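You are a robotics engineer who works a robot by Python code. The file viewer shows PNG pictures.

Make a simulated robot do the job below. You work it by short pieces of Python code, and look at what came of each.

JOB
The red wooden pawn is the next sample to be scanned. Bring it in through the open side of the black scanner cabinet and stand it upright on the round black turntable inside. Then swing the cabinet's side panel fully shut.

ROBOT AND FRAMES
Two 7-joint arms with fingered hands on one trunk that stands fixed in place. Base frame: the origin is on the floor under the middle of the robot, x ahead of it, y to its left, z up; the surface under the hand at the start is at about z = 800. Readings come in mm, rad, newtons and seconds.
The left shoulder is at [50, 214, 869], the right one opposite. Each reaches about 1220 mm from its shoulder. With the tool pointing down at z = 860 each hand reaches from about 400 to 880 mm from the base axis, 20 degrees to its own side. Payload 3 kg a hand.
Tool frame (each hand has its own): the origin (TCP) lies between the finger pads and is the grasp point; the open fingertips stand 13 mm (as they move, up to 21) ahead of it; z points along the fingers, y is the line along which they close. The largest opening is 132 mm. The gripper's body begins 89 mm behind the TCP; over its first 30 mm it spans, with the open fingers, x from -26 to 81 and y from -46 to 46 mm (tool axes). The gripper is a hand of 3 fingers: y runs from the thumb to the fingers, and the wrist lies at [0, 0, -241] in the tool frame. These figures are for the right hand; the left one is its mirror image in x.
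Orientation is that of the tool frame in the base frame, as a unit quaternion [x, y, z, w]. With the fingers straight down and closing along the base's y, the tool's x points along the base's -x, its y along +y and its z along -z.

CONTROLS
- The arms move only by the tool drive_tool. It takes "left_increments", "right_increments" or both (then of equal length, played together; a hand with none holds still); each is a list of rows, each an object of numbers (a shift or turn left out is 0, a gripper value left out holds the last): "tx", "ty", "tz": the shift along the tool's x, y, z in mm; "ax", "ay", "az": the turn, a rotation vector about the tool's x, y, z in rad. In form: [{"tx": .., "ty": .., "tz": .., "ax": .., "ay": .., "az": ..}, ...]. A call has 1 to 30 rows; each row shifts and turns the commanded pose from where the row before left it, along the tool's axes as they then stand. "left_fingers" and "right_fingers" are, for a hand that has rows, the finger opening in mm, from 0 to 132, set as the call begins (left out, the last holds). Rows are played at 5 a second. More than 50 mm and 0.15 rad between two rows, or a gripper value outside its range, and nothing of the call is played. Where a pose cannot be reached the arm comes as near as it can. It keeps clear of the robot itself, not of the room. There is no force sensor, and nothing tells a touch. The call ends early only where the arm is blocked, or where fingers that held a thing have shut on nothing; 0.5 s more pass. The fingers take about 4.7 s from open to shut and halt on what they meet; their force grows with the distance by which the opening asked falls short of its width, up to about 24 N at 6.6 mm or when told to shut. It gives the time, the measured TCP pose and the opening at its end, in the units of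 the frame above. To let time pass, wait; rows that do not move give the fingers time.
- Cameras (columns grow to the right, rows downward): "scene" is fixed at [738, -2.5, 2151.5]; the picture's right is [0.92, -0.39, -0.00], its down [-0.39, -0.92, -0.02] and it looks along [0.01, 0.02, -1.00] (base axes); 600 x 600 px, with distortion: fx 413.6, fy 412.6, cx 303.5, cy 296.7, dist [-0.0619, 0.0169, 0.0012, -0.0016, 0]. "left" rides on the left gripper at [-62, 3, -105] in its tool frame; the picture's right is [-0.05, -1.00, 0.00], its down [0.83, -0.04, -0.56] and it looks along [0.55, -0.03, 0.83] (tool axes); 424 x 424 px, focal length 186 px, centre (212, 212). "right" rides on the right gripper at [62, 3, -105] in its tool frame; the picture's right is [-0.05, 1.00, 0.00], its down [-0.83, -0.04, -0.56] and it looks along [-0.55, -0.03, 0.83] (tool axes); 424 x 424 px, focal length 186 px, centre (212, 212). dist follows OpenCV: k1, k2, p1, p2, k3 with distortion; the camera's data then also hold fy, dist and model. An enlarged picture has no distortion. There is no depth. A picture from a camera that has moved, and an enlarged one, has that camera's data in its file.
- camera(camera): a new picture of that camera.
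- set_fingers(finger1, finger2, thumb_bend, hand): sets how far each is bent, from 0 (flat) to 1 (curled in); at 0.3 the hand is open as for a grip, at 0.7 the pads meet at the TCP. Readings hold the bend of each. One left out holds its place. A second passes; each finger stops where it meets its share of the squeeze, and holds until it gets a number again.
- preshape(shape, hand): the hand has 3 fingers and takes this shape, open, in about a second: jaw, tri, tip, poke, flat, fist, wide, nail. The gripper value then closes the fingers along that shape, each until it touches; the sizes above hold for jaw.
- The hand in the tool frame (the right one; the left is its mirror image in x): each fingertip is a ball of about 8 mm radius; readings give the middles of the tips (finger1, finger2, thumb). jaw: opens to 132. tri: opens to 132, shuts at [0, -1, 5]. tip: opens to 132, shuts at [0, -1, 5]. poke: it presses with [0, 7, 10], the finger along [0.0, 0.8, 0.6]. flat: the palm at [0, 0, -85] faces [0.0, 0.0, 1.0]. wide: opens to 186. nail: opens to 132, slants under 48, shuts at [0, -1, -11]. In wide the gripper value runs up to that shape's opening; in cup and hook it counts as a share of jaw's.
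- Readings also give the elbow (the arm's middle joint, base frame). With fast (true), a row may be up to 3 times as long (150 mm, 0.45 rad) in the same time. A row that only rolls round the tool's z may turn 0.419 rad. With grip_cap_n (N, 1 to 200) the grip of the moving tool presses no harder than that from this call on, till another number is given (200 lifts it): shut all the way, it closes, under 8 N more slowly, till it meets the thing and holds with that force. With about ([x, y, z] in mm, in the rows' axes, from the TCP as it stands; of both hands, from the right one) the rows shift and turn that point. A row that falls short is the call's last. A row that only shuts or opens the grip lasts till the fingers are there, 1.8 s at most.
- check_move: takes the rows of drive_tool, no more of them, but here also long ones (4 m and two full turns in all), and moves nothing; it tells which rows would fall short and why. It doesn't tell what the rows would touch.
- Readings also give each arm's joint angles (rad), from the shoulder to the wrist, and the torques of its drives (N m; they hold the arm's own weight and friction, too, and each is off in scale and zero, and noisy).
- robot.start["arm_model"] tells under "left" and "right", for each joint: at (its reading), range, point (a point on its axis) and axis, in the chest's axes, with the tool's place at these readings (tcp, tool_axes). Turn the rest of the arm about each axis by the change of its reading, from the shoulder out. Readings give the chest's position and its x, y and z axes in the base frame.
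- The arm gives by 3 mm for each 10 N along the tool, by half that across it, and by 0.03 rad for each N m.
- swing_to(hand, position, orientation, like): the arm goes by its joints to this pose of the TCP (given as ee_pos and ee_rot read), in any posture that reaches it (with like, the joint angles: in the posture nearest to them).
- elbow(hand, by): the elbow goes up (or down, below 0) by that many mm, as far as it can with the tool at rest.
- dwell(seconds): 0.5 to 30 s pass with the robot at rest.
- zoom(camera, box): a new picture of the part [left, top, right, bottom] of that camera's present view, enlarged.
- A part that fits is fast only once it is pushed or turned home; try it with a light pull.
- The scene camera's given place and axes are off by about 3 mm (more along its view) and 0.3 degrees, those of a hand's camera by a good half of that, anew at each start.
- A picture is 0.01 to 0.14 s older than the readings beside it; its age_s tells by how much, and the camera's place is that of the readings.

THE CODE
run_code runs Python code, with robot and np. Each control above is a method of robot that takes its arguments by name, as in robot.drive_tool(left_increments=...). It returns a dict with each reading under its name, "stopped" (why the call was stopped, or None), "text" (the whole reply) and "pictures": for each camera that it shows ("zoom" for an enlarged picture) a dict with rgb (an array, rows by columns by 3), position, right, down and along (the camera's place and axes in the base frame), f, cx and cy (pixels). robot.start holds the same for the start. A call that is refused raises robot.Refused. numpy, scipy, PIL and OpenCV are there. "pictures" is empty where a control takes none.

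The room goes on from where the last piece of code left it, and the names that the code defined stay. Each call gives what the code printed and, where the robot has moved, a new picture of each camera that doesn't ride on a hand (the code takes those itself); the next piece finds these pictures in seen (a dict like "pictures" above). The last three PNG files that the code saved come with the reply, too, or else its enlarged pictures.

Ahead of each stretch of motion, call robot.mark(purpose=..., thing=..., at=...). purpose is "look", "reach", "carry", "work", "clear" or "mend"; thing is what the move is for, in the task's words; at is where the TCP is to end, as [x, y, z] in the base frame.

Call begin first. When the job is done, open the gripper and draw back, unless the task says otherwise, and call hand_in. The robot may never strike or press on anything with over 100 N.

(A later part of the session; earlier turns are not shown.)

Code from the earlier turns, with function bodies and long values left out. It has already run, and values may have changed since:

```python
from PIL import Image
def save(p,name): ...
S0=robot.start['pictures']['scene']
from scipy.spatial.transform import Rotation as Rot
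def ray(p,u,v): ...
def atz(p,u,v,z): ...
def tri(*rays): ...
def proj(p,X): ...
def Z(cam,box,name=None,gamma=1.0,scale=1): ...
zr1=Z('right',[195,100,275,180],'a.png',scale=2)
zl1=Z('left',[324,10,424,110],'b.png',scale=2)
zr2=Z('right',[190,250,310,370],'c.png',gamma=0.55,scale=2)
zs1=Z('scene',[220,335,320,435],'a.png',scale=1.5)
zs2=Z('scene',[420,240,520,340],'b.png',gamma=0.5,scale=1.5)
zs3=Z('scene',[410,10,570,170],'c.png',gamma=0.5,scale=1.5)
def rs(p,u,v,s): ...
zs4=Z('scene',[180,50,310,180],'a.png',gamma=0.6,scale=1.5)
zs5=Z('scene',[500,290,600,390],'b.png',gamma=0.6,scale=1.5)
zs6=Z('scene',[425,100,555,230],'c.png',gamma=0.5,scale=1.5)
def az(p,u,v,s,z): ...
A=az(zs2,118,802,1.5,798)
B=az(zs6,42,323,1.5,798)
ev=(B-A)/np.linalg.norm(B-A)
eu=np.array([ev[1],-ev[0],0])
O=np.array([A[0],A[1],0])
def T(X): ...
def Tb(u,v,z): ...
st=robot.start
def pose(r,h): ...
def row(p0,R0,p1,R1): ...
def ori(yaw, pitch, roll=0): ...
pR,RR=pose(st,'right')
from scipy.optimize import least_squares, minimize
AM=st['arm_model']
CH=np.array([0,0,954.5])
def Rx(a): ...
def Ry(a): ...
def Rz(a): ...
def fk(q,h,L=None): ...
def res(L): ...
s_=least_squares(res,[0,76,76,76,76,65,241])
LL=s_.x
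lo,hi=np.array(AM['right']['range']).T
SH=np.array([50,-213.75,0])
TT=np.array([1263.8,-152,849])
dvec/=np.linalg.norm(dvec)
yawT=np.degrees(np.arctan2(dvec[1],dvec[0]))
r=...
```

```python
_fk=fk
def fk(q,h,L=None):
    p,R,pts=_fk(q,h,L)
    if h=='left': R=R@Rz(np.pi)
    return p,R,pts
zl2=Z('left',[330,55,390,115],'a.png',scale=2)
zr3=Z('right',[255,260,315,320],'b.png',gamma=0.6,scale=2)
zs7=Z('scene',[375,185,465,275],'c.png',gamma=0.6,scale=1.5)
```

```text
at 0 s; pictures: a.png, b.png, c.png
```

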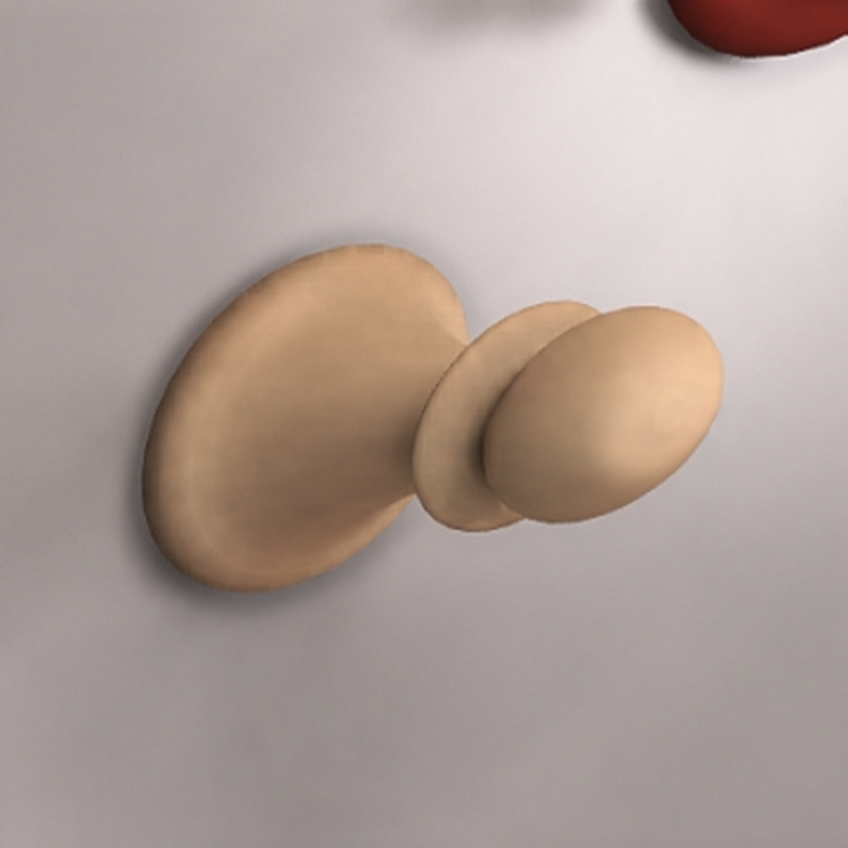

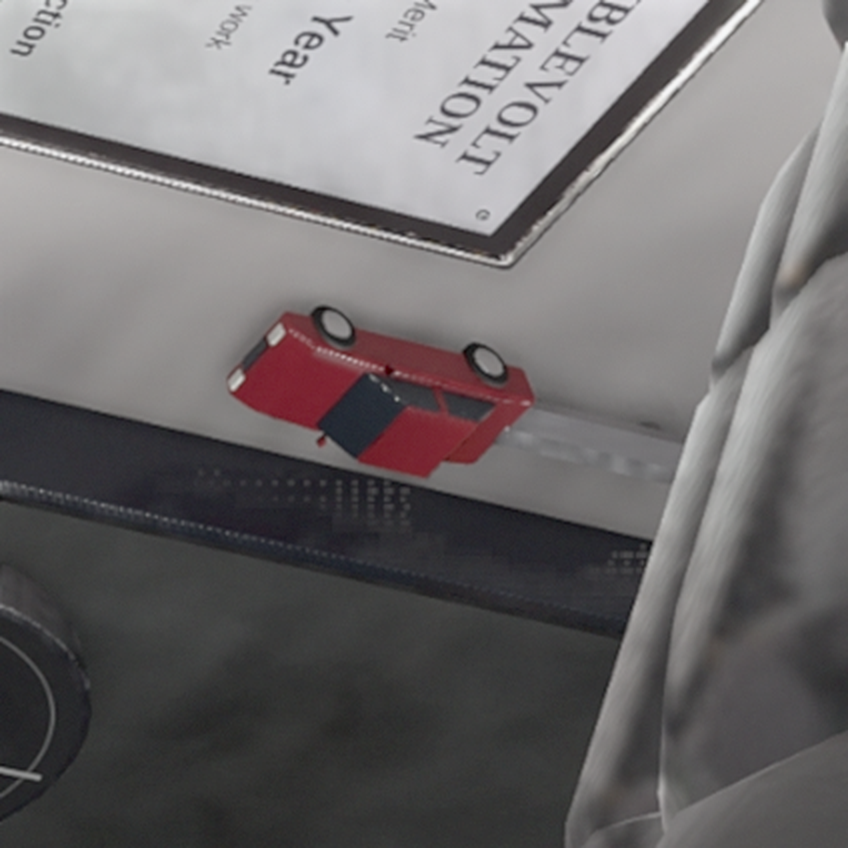

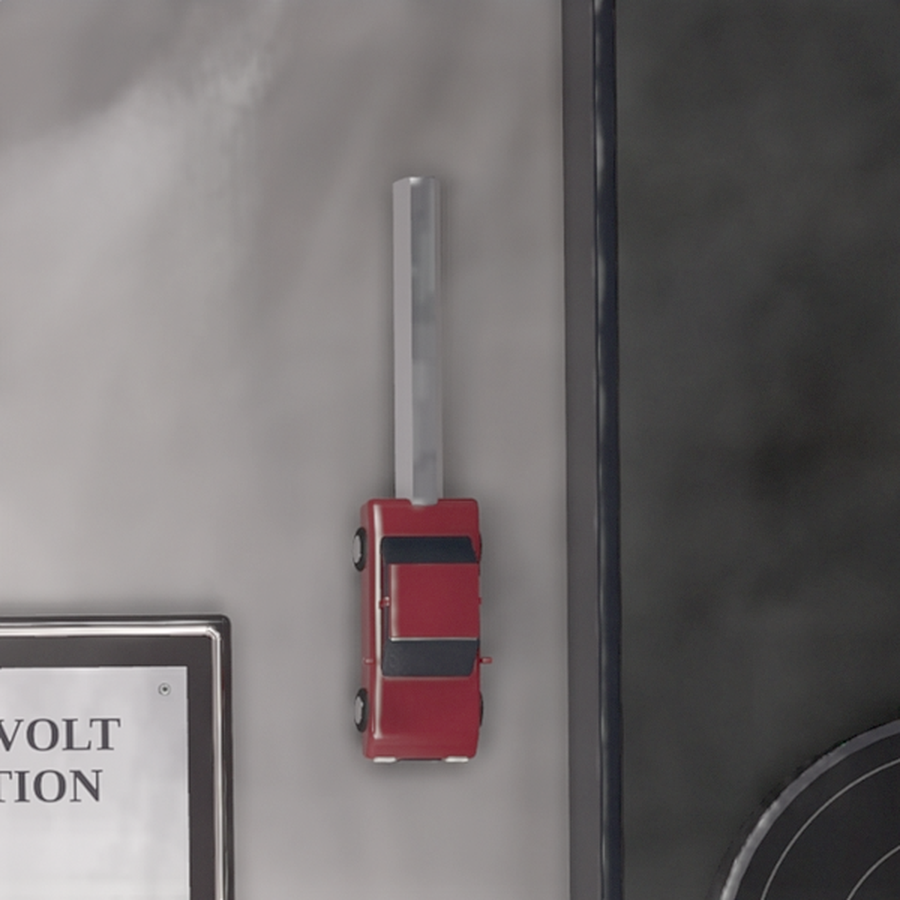

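```python
print('roof corner',tri(rs(zs7,392,638,1.5),rs(zr3,404,405,2)))
print('roof corner2',tri(rs(zs7,477,638,1.5),rs(zr3,358,460,2)))
print('wheel',tri(rs(zs7,359,709,1.5),rs(zr3,335,326,2)))
print('plaque screw',tri(rs(zs7,164,690,1.5),rs(zr3,483,214,2)))
from scipy import ndimage as ndi
def redmask(p):
    a=p['rgb'].astype(float); return (a[...,0]-a[...,1])/(a[...,0]+a[...,1]+8)>0.25
def tanmask(p):
    a=p['rgb'].astype(float); return ((a[...,1]-a[...,2])/(a[...,1]+a[...,2]+8)>0.06)&~redmask(p)
def projs(p,X):
    X=np.asarray(X,float)-p['position']; w=X@p['along']
    return np.stack([p['cx']+p['f']*(X@p['right'])/w,p['cy']+p['f']*(X@p['down'])/w],-1)
def sdf(m): return ndi.distance_transform_edt(~m)-ndi.distance_transform_edt(m)+np.where(m,0.5,-0.5)
def carve(p,m,c,zs):
    D=sdf(m); th=np.linspace(0,2*np.pi,90); out=[]
    for z in zs:
        for r in np.arange(0,30,0.1):
            uv=projs(p,np.c_[c[0]+r*np.cos(th),c[1]+r*np.sin(th),0*th+z])
            if ndi.map_coordinates(D,[uv[:,1],uv[:,0]],order=1,cval=-1).max()>0.5: break
        out.append(r)
    return np.array(out)
m=ndi.binary_fill_holes(ndi.binary_opening(tanmask(zl2),iterations=2))
zs=np.arange(794,892,2.)
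best=None
for dx in np.arange(-3,3.1,0.5):
    pr=carve(zl2,m,[486.6+dx,-165.7],zs); 
    if best is None or pr.sum()>best[0]: best=(pr.sum(),dx,pr)
print(best[1]); prt=best[2]
m=ndi.binary_fill_holes(ndi.binary_opening(redmask(zl1),iterations=1,border_value=1)); best=None
for dx in np.arange(-3,3.1,0.5):
    pr=carve(zl1,m,[564.2+dx,-217.3],zs); 
    if best is None or pr[:36].sum()>best[0]: best=(pr[:36].sum(),dx,pr)
print(best[1]); print(np.c_[zs,prt,best[2]])
```

```text
roof corner (array([1139.939,   25.226,  821.36 ]), [0.9029812008015671, 0.9029812008014624])
roof corner2 (array([1165.194,   14.44 ,  823.067]), [0.6655348725166049, 0.6655348725165589])
wheel (array([1125.849,    7.869,  803.163]), [1.020024796391508, 1.020024796391689])
plaque screw (array([1066.371,   39.64 ,  809.265]), [0.3995977282712737, 0.39959772827129186])
-1.0
-3.0
[[794.   21.3  29.9]
 [796.   22.5  29.9]
 [798.   23.8  29.9]
 [800.   24.5  29.9]
 [802.   24.8  29.9]
 [804.   24.8  29.9]
 [806.   24.3  29.9]
 [808.   23.2  29.9]
 [810.   21.9  29.9]
 [812.   20.9  29.9]
 [814.   19.7  29.9]
 [816.   18.6  29.9]
 [818.   17.6  29.9]
 [820.   16.6  29.9]
 [822.   15.4  29.9]
 [824.   14.5  29.9]
 [826.   13.6  29.9]
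 [828.   12.8  29.9]
 [830.   12.1  29.9]
 [832.   11.5  29.9]
 [834.   10.9  29.9]
 [836.   10.6  29.9]
 [838.   10.5  29.9]
 [840.   10.3  29.9]
 [842.   10.4  29.9]
 [844.   10.7  29.9]
 [846.   11.1  29.9]
 [848.   11.7  29.9]
 [850.   12.3  29.9]
 [852.   13.1  29.9]
 [854.   13.9  29.9]
 [856.   14.8  29.9]
 [858.   14.4  29.9]
 [860.   13.9  29.9]
 [862.   13.5  29.9]
 [864.   13.2  29.9]
 [866.   13.   29.9]
 [868.   12.9  29.9]
 [870.   13.1  29.9]
 [872.   13.2  29.9]
 [874.   13.4  29.9]
 [876.   13.4  29.9]
 [878.   13.   29.9]
 [880.   12.3  29.9]
 [882.   11.4  29.9]
 [884.   10.4  29.9]
 [886.    9.   29.9]
 [888.    7.6  29.9]
 [890.    6.1  29.9]]
at 0 s; pictures: none, as the robot has not moved
```

```python
def ik(p,R,q0,h='right',w=0.5):
    def f(q):
        a,B,_=fk(q,h); return np.r_[a-p,300*Rot.from_matrix(R.T@B).as_rotvec(),w*(q-q0)]
    s=least_squares(f,np.clip(q0,lo+1e-3,hi-1e-3),bounds=(lo,hi)); return s.x,np.linalg.norm(s.fun[:6])
def rows_of(P0,poses):
    out=[]; p,R=P0
    for p1,R1 in poses: out.append(row(p,R,np.array(p1,float),R1)); p,R=np.array(p1,float),R1
    return out
def chk(P0,poses,h='right'):
    return robot.check_move(**{h+'_increments':rows_of(P0,poses)})['text'].split('\n')[0]
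def rad(r,z,lat=0): return SH+dvec*r+np.array([-dvec[1],dvec[0],0])*lat+[0,0,z]
print(ori(0,0,90))
HEAD=np.array([564.3,-217.2,874])
q0=np.array(AM['right']['at'])
for yaw in (-30,-15,0,15,30):
    Rg=ori(yaw,53,-90); pg=HEAD-Rg[:,2]*11
    q,e=ik(pg,Rg,np.array([0,0.1,0,0.5,0,0.1,-2.6]))
    print(yaw,Rg[:,1],q,e,chk((pR,RR),[(pg-Rg[:,2]*90,Rg),(pg,Rg),(pg+[0,0,60],Rg),(rad(950,960),ori(yawT,10,-90)),(rad(1080,920),ori(yawT,4,-90))]))
```

```text
[[ 0.  0.  1.]
 [ 1.  0.  0.]
 [-0.  1.  0.]]
-30 [-0.692  0.399 -0.602] [-0.267  0.087 -0.282  0.627  0.26  -0.01  -2.35 ] 0.0009446550706183362 right hand would fall short: row 5 (row 5: joint 7 at its end (1 is at the shoulder); short by 138.0 mm and 0.105 rad; another posture of the arm reaches the last pose)
-15 [-0.771  0.207 -0.602] [-0.158  0.068 -0.116  0.646  0.381 -0.075 -3.002] 5.020912759252309 right hand would fall short: row 1, 2, 3, 5 (row 1: joint 4 at its end (1 is at the shoulder); short by 21.0 mm and 0.122 rad; another posture of the arm reaches the last pose)
0 [-0.799  0.    -0.602] [ 0.009  0.062 -0.018  0.646 -0.125 -0.083 -3.002] 11.527914782451655 right hand would fall short: row 1, 2, 3, 5 (row 1: joint 4 at its end (1 is at the shoulder); short by 32.0 mm and 0.209 rad; another posture of the arm reaches the last pose)
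15 [-0.771 -0.207 -0.602] [ 0.171  0.067  0.026  0.646 -0.788 -0.104 -2.771] 4.051995882579885 right hand would fall short: row 1, 2, 5 (row 1: joint 4 at its end (1 is at the shoulder); short by 30.0 mm and 0.227 rad; another posture of the arm reaches the last pose)
30 [-0.692 -0.399 -0.602] [ 0.281  0.089  0.397  0.626 -1.774  0.057 -2.572] 0.020514125649217042 right hand would fall short: row 1, 5 (row 1: joint 3, 4, 7 at its end (1 is at the shoulder); short by 5.0 mm and 0.052 rad; another posture of the arm reaches the last pose)
at 0 s; pictures: scene
```

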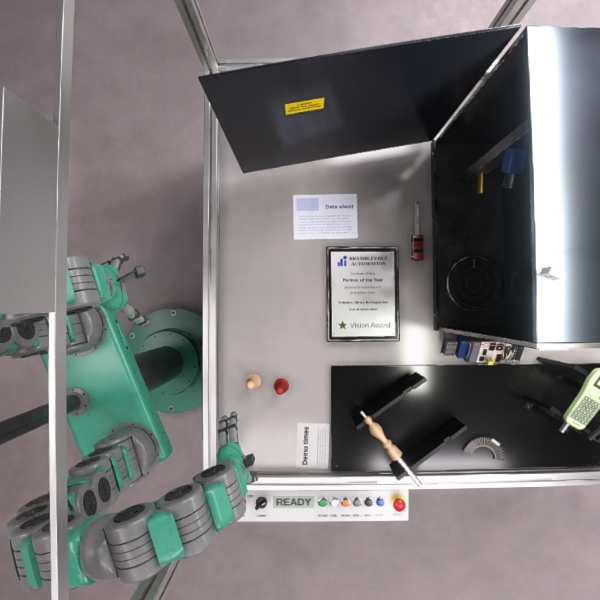

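```python
def head_path(yaw):
    Rg=ori(yaw,53,-90); pg=HEAD-Rg[:,2]*11
    return [(pg-Rg[:,2]*70,Rg),(pg,Rg),(pg+[20,0,60],Rg)]
for yaw in (-60,-45,40,50,60):
    Rg=ori(yaw,53,-90); pg=HEAD-Rg[:,2]*11
    for roll in (-78,-90):
        print(yaw,roll,chk((pR,RR),head_path(yaw)+[(rad(950,960),ori(yawT,10,roll)),(rad(1060,930),ori(yawT,4,roll)),(rad(1080,920),ori(yawT,4,roll)),(rad(1080,920),ori(yawT,4,-90))]))
for r_ in (1084,1087,1089,1090,1091,1092,1093,1095,1098):
    print(r_,chk((pR,RR),head_path(-45)+[(rad(950,960),ori(yawT,10,-75)),(rad(1060,930),ori(yawT,4,-75)),(rad(1080,915),ori(yawT,4,-75)),(rad(r_,915),ori(yawT,4,-75))]))
```

```text
-60 -78 every row is in reach
-60 -90 every row is in reach
-45 -78 every row is in reach
-45 -90 right hand would fall short: row 5, 6, 7 (row 5: joint 7 at its end (1 is at the shoulder); short by 106.0 mm and 0.105 rad; another posture of the arm reaches the last pose)
40 -78 right hand would fall short: row 1, 2, 3, 4, 5, 6, 7 (row 1: joint 3, 7 at its end (1 is at the shoulder); short by 33.0 mm and 0.297 rad; another posture of the arm reaches the last pose)
40 -90 right hand would fall short: row 1, 2, 3, 4, 5, 6, 7 (row 1: joint 3, 7 at its end (1 is at the shoulder); short by 33.0 mm and 0.297 rad; another posture of the arm reaches the last pose)
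50 -78 right hand would fall short: row 1, 2, 3, 4 (row 1: joint 3, 7 at its end (1 is at the shoulder); short by 60.0 mm and 0.559 rad; another posture of the arm reaches the last pose)
50 -90 right hand would fall short: row 1, 2, 3, 4, 5, 6 (row 1: joint 3, 7 at its end (1 is at the shoulder); short by 60.0 mm and 0.559 rad; another posture of the arm reaches the last pose)
60 -78 right hand would fall short: row 1, 2, 3, 4 (row 1: joint 3, 7 at its end (1 is at the shoulder); short by 79.0 mm and 0.785 rad; another posture of the arm reaches the last pose)
60 -90 right hand would fall short: row 1, 2, 3, 4, 5 (row 1: joint 3, 7 at its end (1 is at the shoulder); short by 79.0 mm and 0.785 rad; another posture of the arm reaches the last pose)
1084 every row is in reach
1087 every row is in reach
1089 every row is in reach
1090 every row is in reach
1091 every row is in reach
1092 every row is in reach
1093 every row is in reach
1095 right hand would fall short: row 7 (row 7: the arm can't take that pose from this posture; short by 4.0 mm and 0.0 rad; no clear posture reaches the last pose from here)
1098 right hand would fall short: row 7 (row 7: the arm can't take that pose from this posture; short by 7.0 mm and 0.0 rad; no clear posture reaches the last pose from here)
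at 0 s; pictures: scene
```

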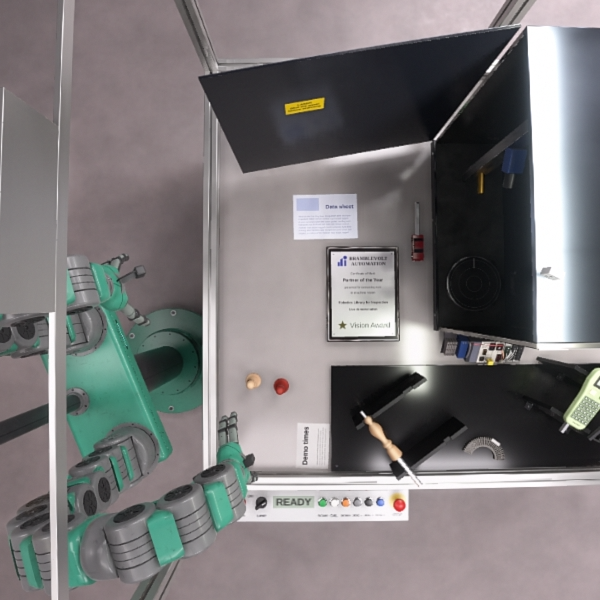

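```python
zr4=Z('right',[100,125,270,295],'a.png',gamma=0.8,scale=2)
zs8=Z('scene',[270,310,440,480],'b.png',gamma=0.8,scale=1.5)
zs9=Z('scene',[180,390,290,500],'c.png',gamma=0.8,scale=1.5)
```

```text
at 0 s; pictures: a.png, b.png, c.png
```

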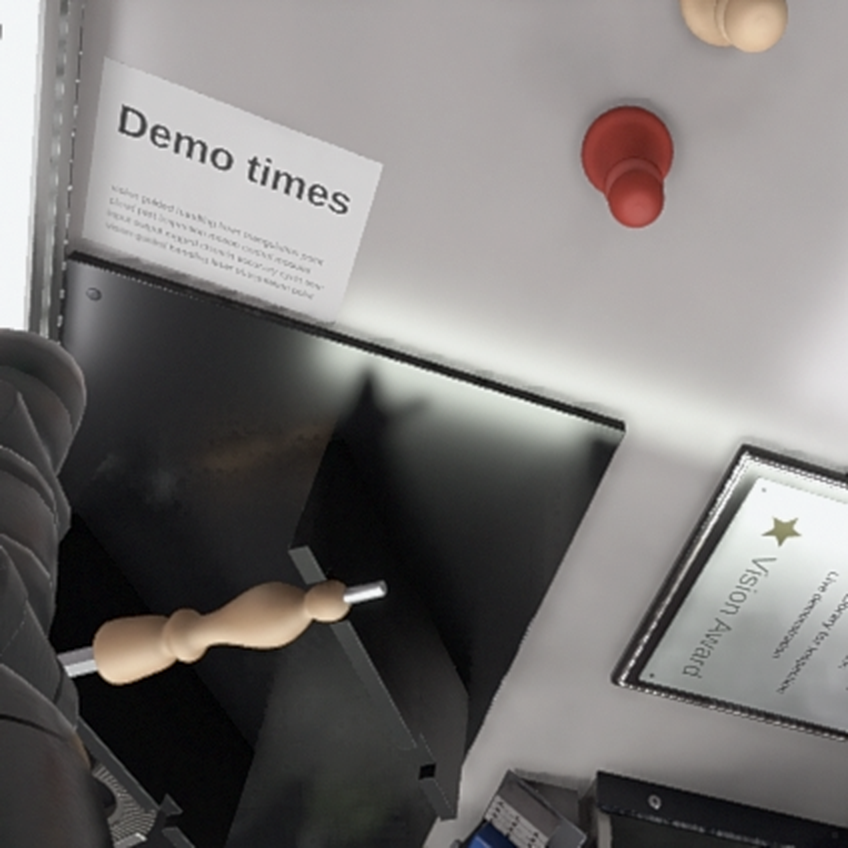

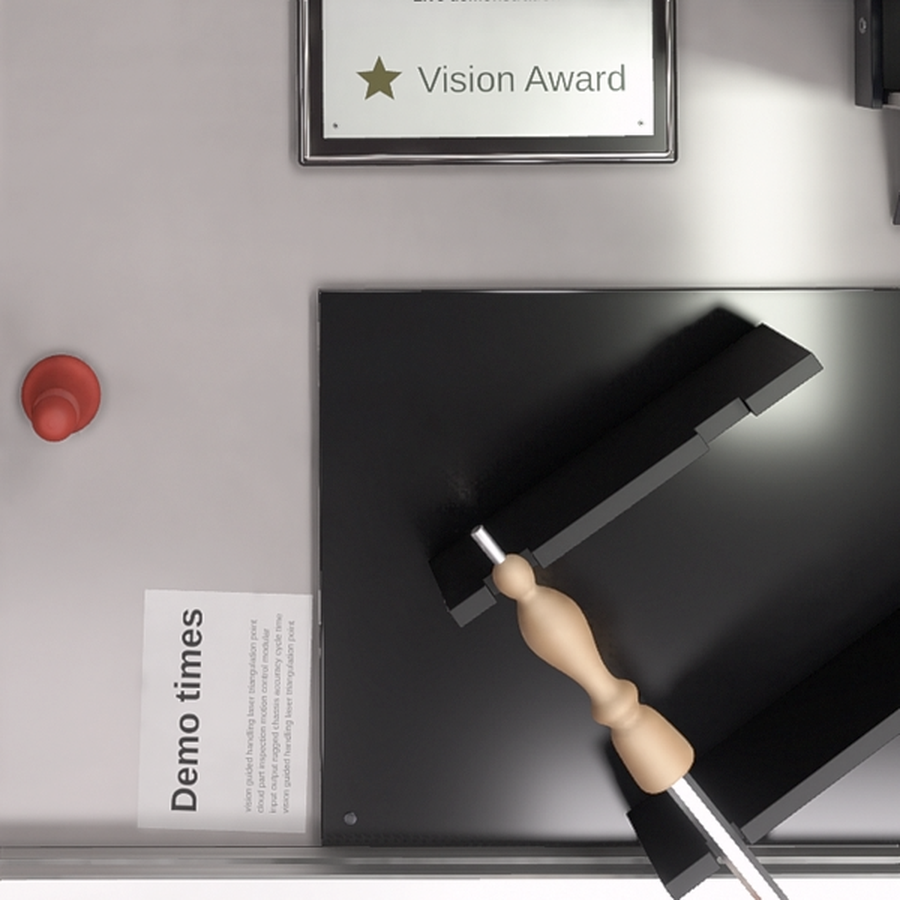

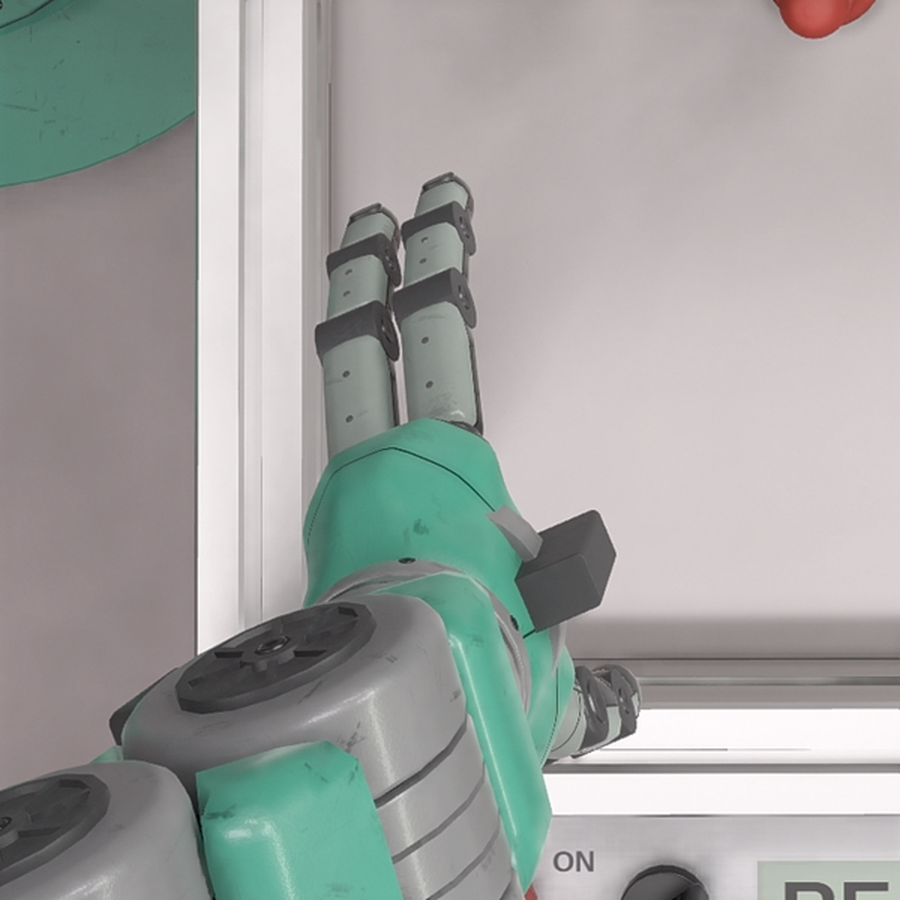

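```python
OBS={ # name: list of (cam, pic,u,v,scale)
'redbase':[('s',zs1,551.5,453.5,1.5),('r',zr1,326,588,2),('l',zl1,560,292,2)],
'tanbase':[('s',zs1,302.5,408.5,1.5),('r',zr1,546,244,2),('l',zl1,233,633,2)],
'tanhead':[('s',zs1,276,446,1.5),('r',zr1,600,302,2),('l',zl1,413,631,2)],
'redhead':[('s',zs1,540,495.5,1.5),('r',zr1,345,688,2)],
'tt':[('s',zs2,481,394,1.5),('r',zr2,367,436,2)],
'mi':[('s',zs2,479.5,255,1.5),('r',zr2,437,452,2)],
'mo':[('s',zs2,478.5,171,1.5),('r',zr2,481,460,2)],
'screw':[('s',zs2,130,668,1.5),('r',zr2,291,252,2)],
'sillb':[('s',zs2,118,802,1.5),('r',zr2,211,208,2)],
'pl3':[('s',zs7,164,690,1.5),('r',zr3,483,214,2)],
'pl1':[('s',zs8,335,126,1.5),('r',zr4,764,490,2)],
'pl2':[('s',zs8,640,123,1.5),('r',zr4,652,675,2)],
'star':[('s',zs8,379,80,1.5),('r',zr4,782,530,2)],
'demo1':[('s',zs8,146,590,1.5),('r',zr4,383,164,2)],
'demo2':[('s',zs8,137,828,1.5),('r',zr4,105,57,2)],
'pscrew':[('s',zs8,350,819,1.5),('r',zr4,94,294,2)],
'spin':[('s',zs8,477,529,1.5),('r',zr4,384,589,2)],
'stand':[('s',zs8,812,353,1.5),('r',zr4,457,818,2)],
}
def cray(cal,cam,p,u,v,s):
    o,d=rs(p,u,v,s); C=np.c_[p['right'],p['down'],p['along']]; c=cal[cam]
    return o+C@c[:3], C@Rot.from_rotvec(c[3:]).as_matrix()@C.T@d
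def BA(OBS,extra):
    names=list(OBS); X0=[tri(*[rs(*o[1:]) for o in OBS[n]])[0] for n in names]
    def un(x): return dict(s=x[:6],r=x[6:12],l=x[12:18]),dict(zip(names,x[18:].reshape(-1,3)))
    def f(x):
        cal,X=un(x); out=[]
        for c,k in (('s',1),('r',.6),('l',.6)): out+=list(cal[c][:3]/(np.array([3,3,5])*k))+list(cal[c][3:]/(0.004*k))
        for n in names:
            for o in OBS[n]:
                a,d=cray(cal,*o); e=X[n]-a; sig=max(1.0/o[4]/o[1]['f'],0.0004)
                out+=list(np.cross(e/np.linalg.norm(e),d)/sig)
        return np.r_[out,extra(X)]
    s=least_squares(f,np.r_[np.zeros(18),np.ravel(X0)],x_scale='jac'); cal,X=un(s.x); sd=un(np.sqrt(np.diag(np.linalg.inv(s.jac.T@s.jac))))[1]
    return cal,X,sd,s.cost
def extra(X): return np.r_[(X['demo1'][2]-800)/3,(X['demo2'][2]-X['demo1'][2])/.3,(X['sillb'][2]-X['demo1'][2])/.7,(X['redbase'][2]-X['tanbase'][2])/.5,(X['redbase'][2]-X['demo1'][2]-4)/1.5,(X['redhead']-X['redbase'])[:2]/.3,(X['tanhead']-X['tanbase'])[:2]/.3,
   [(X[k][2]-X['pl1'][2])/.3 for k in ('pl2','pl3','star')],[(X[k][2]-X['tt'][2])/.2 for k in ('mi','mo')]]
cal,X,sd,c=BA(OBS,extra); print(c,cal)
for n in X: print(n,X[n],sd[n])
print('tt dist',np.linalg.norm((X['tt']-SH)[:2]))
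for u,v in ((237,394),(250,394),(272,394),(691,394),(712,394),(722,394),(481,152),(481,163),(481,625),(481,635)):
    o,d=cray(cal,'s',zs2,u,v,1.5); P=o+d*(X['tt'][2]-o[2])/d[2]; print(u,v,np.linalg.norm(P-X['tt']))
```

```text
7.268007309301676 {'s': array([-1.332,  0.995, -1.544, -0.001, -0.001,  0.004]), 'r': array([ 0.255,  0.664,  0.57 , -0.   ,  0.   , -0.001]), 'l': array([ 0.068, -0.013,  0.554, -0.001, -0.   , -0.   ])}
redbase [ 562.324 -216.825  802.169] [1.701 1.698 2.379]
tanbase [ 485.171 -165.315  802.201] [1.649 1.639 2.395]
tanhead [ 485.226 -165.395  875.039] [1.622 1.616 2.17 ]
redhead [ 562.44  -216.894  875.323] [1.688 1.671 2.294]
tt [1258.59  -153.07   853.311] [3.624 2.283 2.588]
mi [1278.557 -106.837  853.322] [3.707 2.295 2.59 ]
mo [1290.294  -78.281  853.324] [3.758 2.312 2.591]
screw [1112.261 -199.466  818.7  ] [3.105 2.145 2.653]
sillb [1093.487 -246.648  799.591] [3.024 2.183 2.387]
pl3 [1062.975   38.03   812.237] [2.944 2.106 2.469]
pl1 [ 786.782 -128.938  812.228] [2.094 1.808 2.456]
pl2 [ 962.136 -201.997  812.232] [2.599 2.012 2.465]
star [ 822.863 -113.663  812.17 ] [2.186 1.833 2.463]
demo1 [ 562.903 -350.365  799.396] [1.783 1.967 2.314]
demo2 [ 500.204 -484.421  799.425] [1.842 2.308 2.331]
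pscrew [ 625.684 -526.661  811.995] [1.979 2.543 2.966]
spin [ 766.336 -362.688  917.112] [2.033 1.993 2.271]
stand [ 982.925 -345.937  916.31 ] [2.606 2.151 2.369]
tt dist 1210.1128197739613
237 394 88.10737161830069
250 394 83.40398328233205
272 394 75.44460211744925
691 394 76.09773066974519
712 394 83.69054330664318
722 394 87.30608839178264
481 152 87.84706403538577
481 163 83.85081820968448
481 625 83.56886594515514
481 635 87.18353860562168
at 0 s; pictures: none, as the robot has not moved
```

```python
za=Z('scene',[0,0,300,300],'a.png',gamma=0.8,scale=1.5)
zb=Z('scene',[0,300,300,600],'b.png',gamma=0.8,scale=1.5)
zc=Z('scene',[10,260,110,360],'c.png',gamma=0.8,scale=1.5)
```

```text
at 0 s; pictures: a.png, b.png, c.png
```

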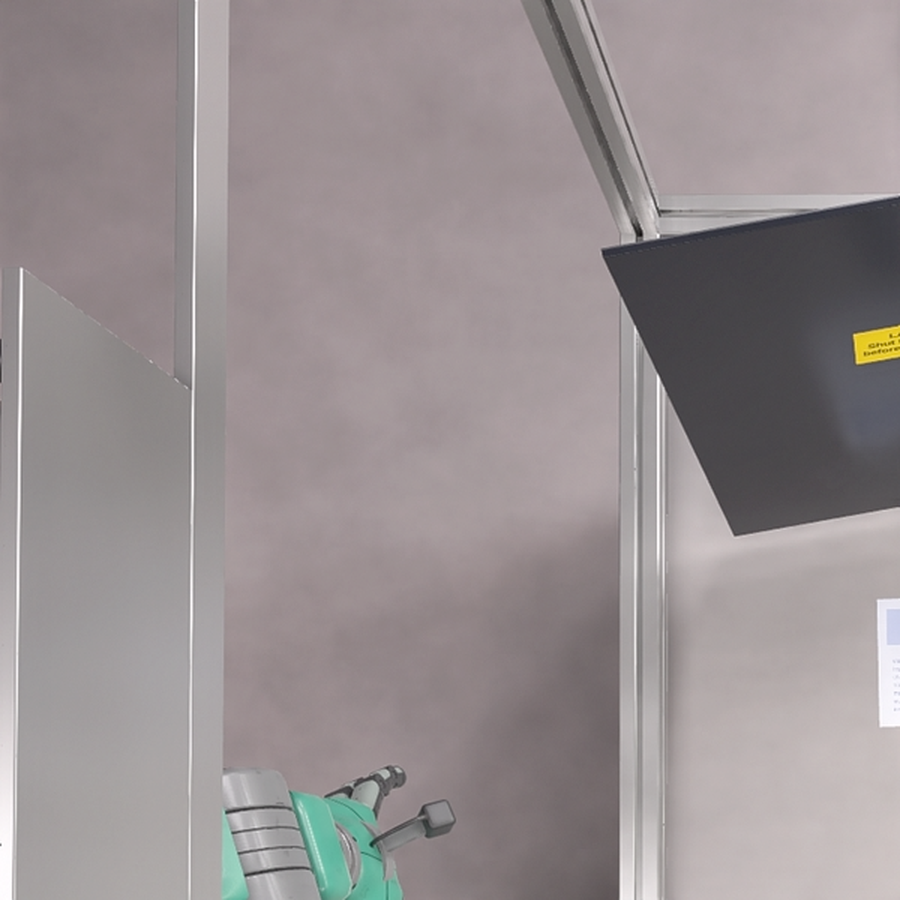

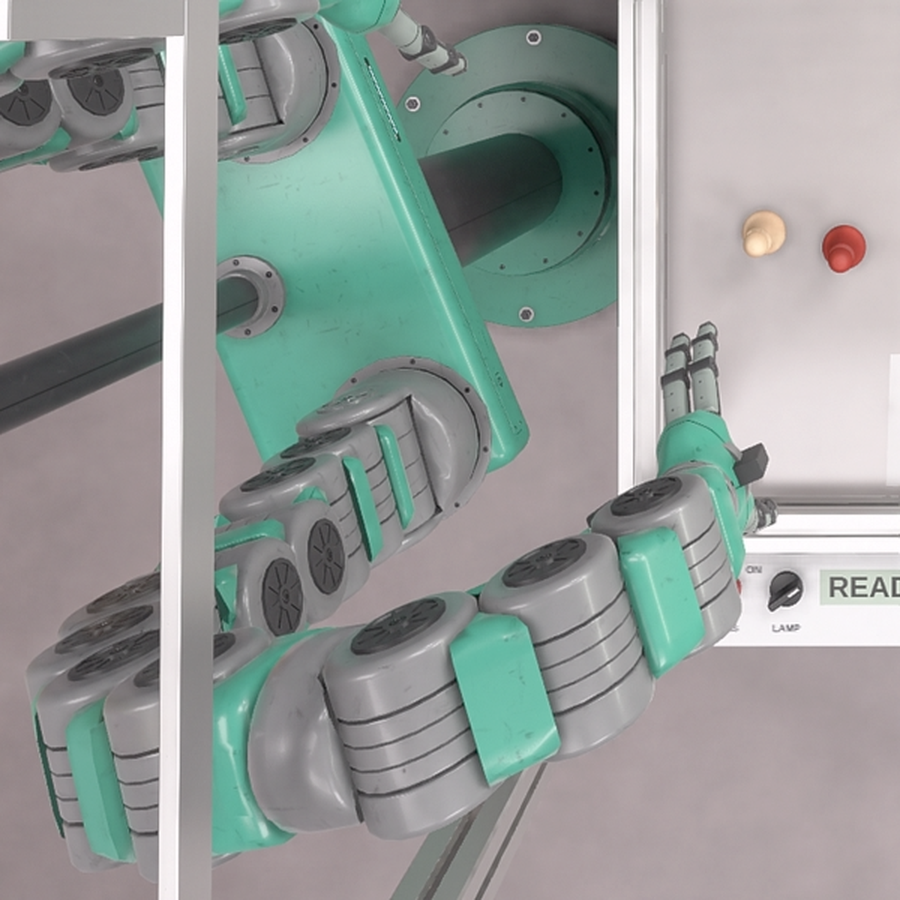

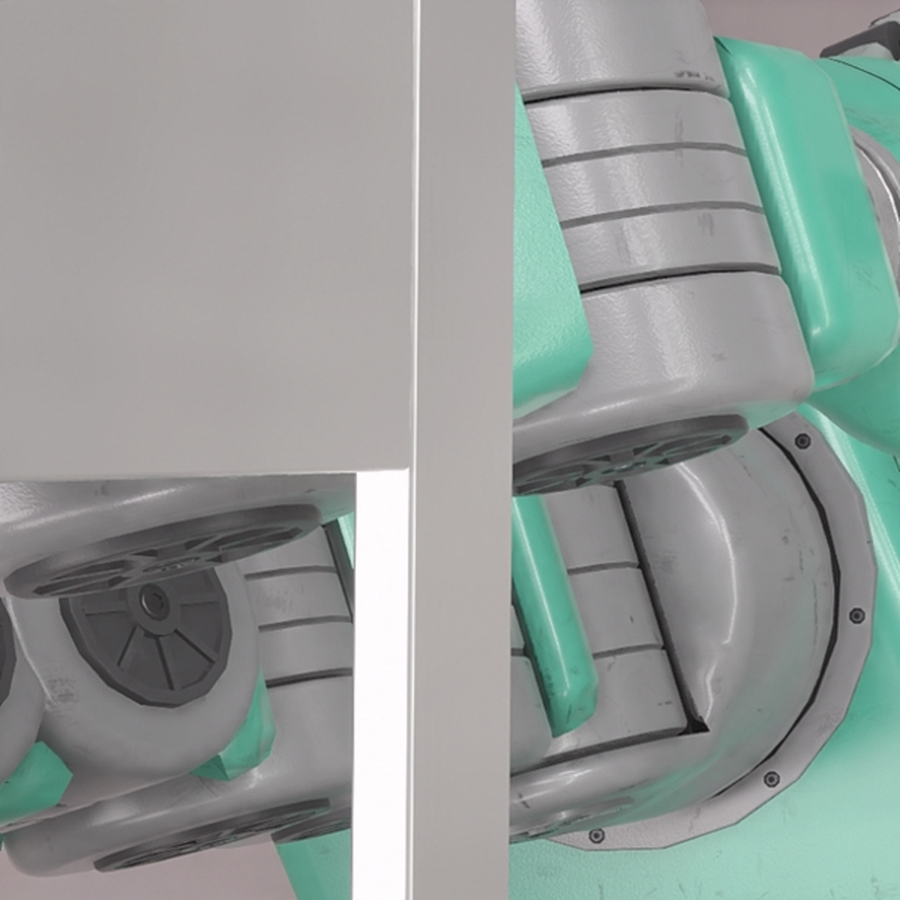

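```python
for z in (1560,1580,1600,1620): print(z,T(az(zc,513,600,1.5,z)))
from scipy.interpolate import CubicSpline, PchipInterpolator
def sample(f,step=35,astep=0.11,n=None,ease=True):
    ts=np.linspace(0,1,401); P=[f(t) for t in ts]
    c=np.r_[0,np.cumsum([max(np.linalg.norm(b[0]-a[0])/step,np.linalg.norm(Rot.from_matrix(a[1].T@b[1]).as_rotvec())/astep,1e-9) for a,b in zip(P,P[1:])])]
    if n is None: n=int(np.ceil(c[-1]))+(2 if ease else 0)
    w=np.ones(n)
    if ease and n>=4: w[0]=w[-1]=1/3; w[1]=w[-2]=2/3
    s=np.cumsum(w)/w.sum()*c[-1]
    return [f(t) for t in np.interp(s,c,ts)]
def slerp(A,B,t): return A@Rot.from_rotvec(t*Rot.from_matrix(A.T@B).as_rotvec()).as_matrix()
def bez(pts,t):
    pts=[np.array(p,float) for p in pts]
    while len(pts)>1: pts=[a+(b-a)*t for a,b in zip(pts,pts[1:])]
    return pts[0]
def sm(t,a=0,b=1): t=np.clip((t-a)/(b-a),0,1); return t*t*(3-2*t)
def dense(pts): return np.concatenate([np.linspace(a,b,6) for a,b in zip(pts,pts[1:])])
LP=dense(fk(AM['left']['at'],'left')[2])
def emu(poses,q,show=True):
    for p,R in poses:
        q,e=ik(p,R,q); pts=dense(fk(q,'right')[2]); t=np.array([T(x) for x in pts])
        beam=np.min(np.hypot(t[:,0]+752,t[:,2]-1580)); post=np.min(np.hypot(t[:,0]+730,t[:,1]+480)); la=np.min(np.linalg.norm(pts[:,None]-LP[None],axis=2))
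        if show: print(p.round(0),q.round(2),'e%.1f beam %.0f post %.0f left %.0f'%(e,beam,post,la))
    return q
HEAD=np.array([562.4,-216.9,875.2]); TT=X['tt'].copy(); dvec=(TT-SH)*[1,1,0]; dvec/=np.linalg.norm(dvec); yawT=np.degrees(np.arctan2(dvec[1],dvec[0]))
Rg=ori(-66,53,-90); pg=HEAD-Rg[:,2]*11; pre=pg-Rg[:,2]*60
path=sample(lambda t:(bez([pR,pR+[25,20,-120],pre-Rg[:,2]*70,pre],t),slerp(RR,Rg,sm(t,0.05,0.95))))
q=emu([(pR,RR)]+path+[(pg,Rg)],q0)
print(chk((pR,RR),path+[(pg,Rg),(pg+[20,0,60],Rg),(rad(950,960),ori(yawT,10,-90)),(rad(1060,930),ori(yawT,2,-90)),(rad(1091,920),ori(yawT,2,-90))]))
```

```text
1560 [-770.418   52.687 1560.   ]
1580 [-758.734   53.751 1580.   ]
1600 [-747.05    54.814 1600.   ]
1620 [-735.366   55.878 1620.   ]
[ 471. -249. 1198.] [ 0.13  0.03 -0.03  0.31  0.05  0.6  -1.68] e0.0 beam 65 post 181 left 414
[ 474. -247. 1187.] [ 0.13  0.03 -0.03  0.32  0.06  0.59 -1.68] e0.0 beam 72 post 182 left 412
[ 478. -243. 1166.] [ 0.12  0.03 -0.03  0.34  0.06  0.56 -1.68] e0.0 beam 84 post 187 left 407
[ 485. -233. 1136.] [ 0.09  0.03 -0.05  0.37  0.07  0.52 -1.67] e0.0 beam 101 post 203 left 388
[ 493. -221. 1106.] [ 0.05  0.03 -0.09  0.39  0.08  0.48 -1.67] e0.0 beam 119 post 228 left 359
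[ 501. -209. 1078.] [-0.    0.04 -0.14  0.41  0.09  0.44 -1.67] e0.0 beam 139 post 257 left 323
[ 507. -198. 1054.] [-0.06  0.04 -0.18  0.43  0.1   0.41 -1.66] e0.0 beam 161 post 257 left 287
[ 514. -188. 1032.] [-0.11  0.05 -0.23  0.45  0.11  0.38 -1.65] e0.0 beam 184 post 255 left 255
[ 520. -179. 1011.] [-0.16  0.06 -0.28  0.46  0.12  0.36 -1.63] e0.0 beam 209 post 254 left 223
[ 527. -172.  989.] [-0.21  0.07 -0.33  0.47  0.13  0.33 -1.61] e0.0 beam 237 post 252 left 194
[ 536. -168.  962.] [-0.25  0.09 -0.38  0.48  0.14  0.3  -1.58] e0.0 beam 269 post 250 left 170
[ 542. -173.  941.] [-0.25  0.1  -0.4   0.49  0.14  0.28 -1.56] e0.0 beam 283 post 248 left 166
[ 545. -178.  932.] [-0.25  0.11 -0.4   0.49  0.14  0.27 -1.56] e0.0 beam 286 post 247 left 169
[ 560. -211.  884.] [-0.19  0.14 -0.41  0.51  0.14  0.22 -1.55] e0.0 beam 297 post 240 left 185
every row is in reach
at 0 s; pictures: scene
```

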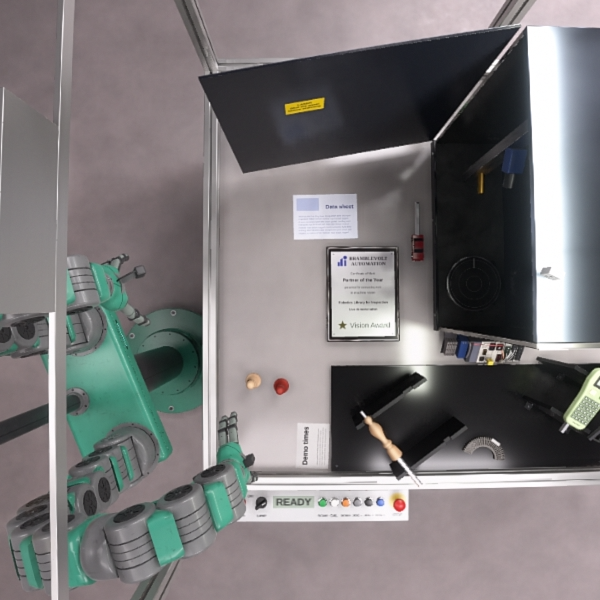

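```python
CMD=[np.array(AM['right']['tcp'])+CH,np.array(AM['right']['tool_axes']).T]
CMD[1]=Rot.from_matrix(CMD[1]).as_matrix()
def show(r):
    p,R=pose(r,'right')
    print('stopped',r['stopped'],'t',r['time'],'pos',p,'err',p-CMD[0],'rot err',Rot.from_matrix(R@CMD[1].T).as_rotvec(),'open',r['right_opening'])
    print(' q',r['right_joint angles'],'tau',r['right_joint torques']); print(' tips',r['right_fingertips'],'bend',r['right_bend'])
def go(poses,**kw):
    global CMD,last
    last=robot.drive_tool(right_increments=rows_of(CMD,poses),**kw)
    CMD=[np.array(poses[-1][0],float),poses[-1][1]]; show(last); return last
robot.mark(purpose='reach',thing='red wooden pawn',at=[float(v) for v in pg])
r=go(path,right_fingers=60); print(r['text'])
R1=robot.camera(camera='right')['pictures']['right']; Image.fromarray(R1['rgb']).resize((848,848),Image.LANCZOS).save('a.png')
print(proj(R1,HEAD),proj(R1,HEAD-[0,0,76]))
```

```text
stopped None t 2.9 pos [ 544.1 -178.8  932.1] err [-0.921 -0.935  0.197] rot err [-0.002  0.002  0.001] open 59.8
 q [-0.25, 0.108, -0.396, 0.492, 0.134, 0.272, -1.559] tau [-0.01, -12.76, 1.98, -3.25, -0.91, 0.04, 0.03]
 tips [[12.6, 37.9, 4.8], [-11.7, 38.2, 5.2], [0.0, -38.9, 4.3]] bend [0.52, 0.52, 0.52]
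time: 2.9
left_ee_pos: [398.5, 175.6, 1252.1]
left_ee_rot: [0.001, 1.0, -0.001, 0.0]
left_opening: 131.8
left_shape: jaw
left_bend: [0.3, 0.3, 0.3]
left_fingertips: [[-11.8, 73.5, 4.9], [12.0, 73.5, 4.9], [-0.3, -74.8, 3.8]]
left_joint angles: [-0.098, -0.017, -0.005, 0.307, 0.012, 0.654, 1.672]
left_joint torques: [-0.37, -6.63, -0.72, -4.46, 0.1, -0.04, -0.11]
left_elbow: [151.4, 202.0, 1516.6]
right_ee_pos: [544.1, -178.8, 932.1]
right_ee_rot: [-0.198, 0.927, -0.311, 0.065]
right_opening: 59.8
right_shape: jaw
right_bend: [0.52, 0.52, 0.52]
right_fingertips: [[12.6, 37.9, 4.8], [-11.7, 38.2, 5.2], [0.0, -38.9, 4.3]]
right_joint angles: [-0.25, 0.108, -0.396, 0.492, 0.134, 0.272, -1.559]
right_joint torques: [-0.01, -12.76, 1.98, -3.25, -0.91, 0.04, 0.03]
right_elbow: [279.4, 15.4, 1313.1]
right joints allow a turn about the tool's z of: [4.887, -2.094]
chest position: [-0.2, 0.0, 954.8]
chest axes: [[1.0, 0.0, 0.0], [0.0, 1.0, 0.0], [0.0, 0.0, 1.0]]
[212.231 166.366] [248.902 147.555]
at 3 s; pictures: scene, a.png
```

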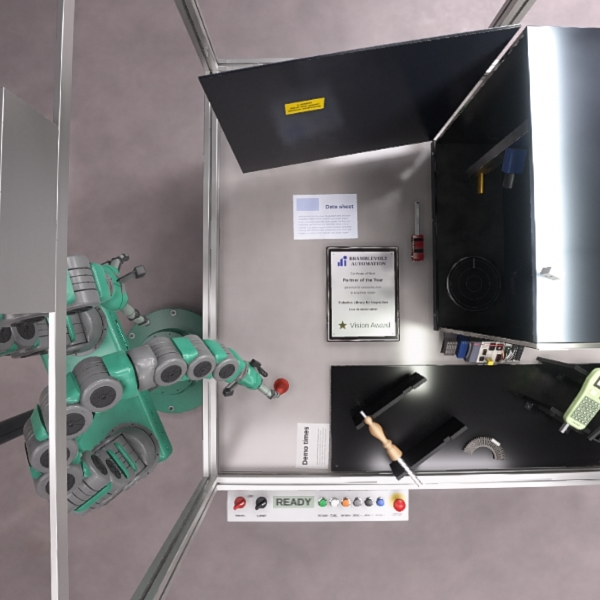

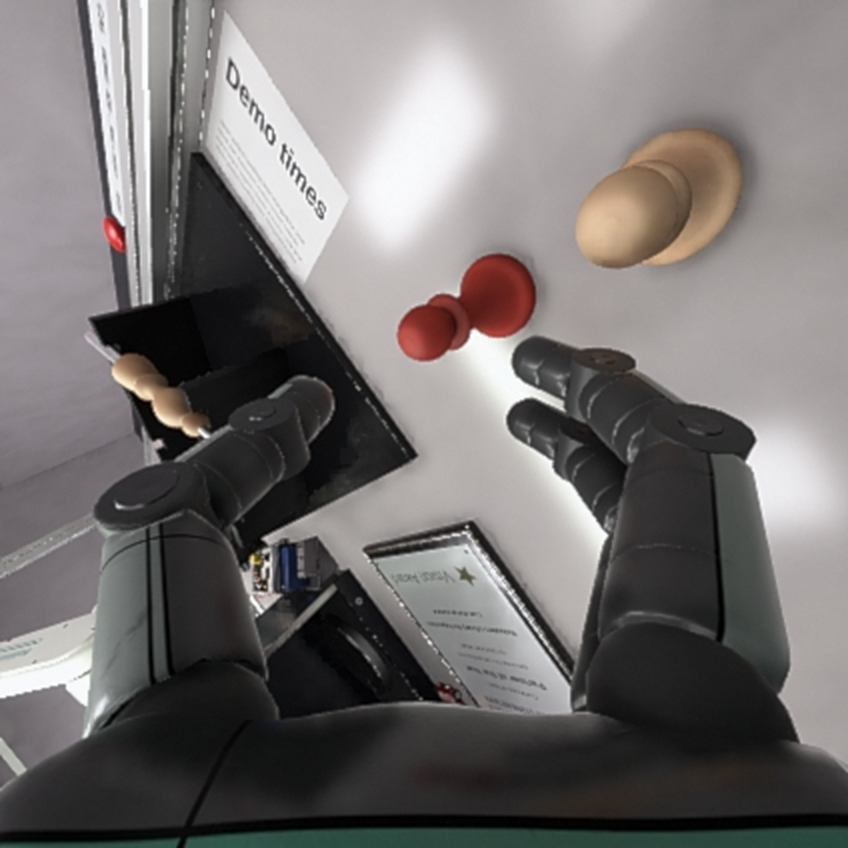

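```python
zr5=Z('right',[185,105,285,205],'a.png',scale=2)
zr6=Z('right',[275,50,380,155],'b.png',scale=2)
zs10=Z('scene',[205,335,305,435],'c.png',scale=1.5)
```

```text
at 3 s; pictures: a.png, b.png, c.png
```

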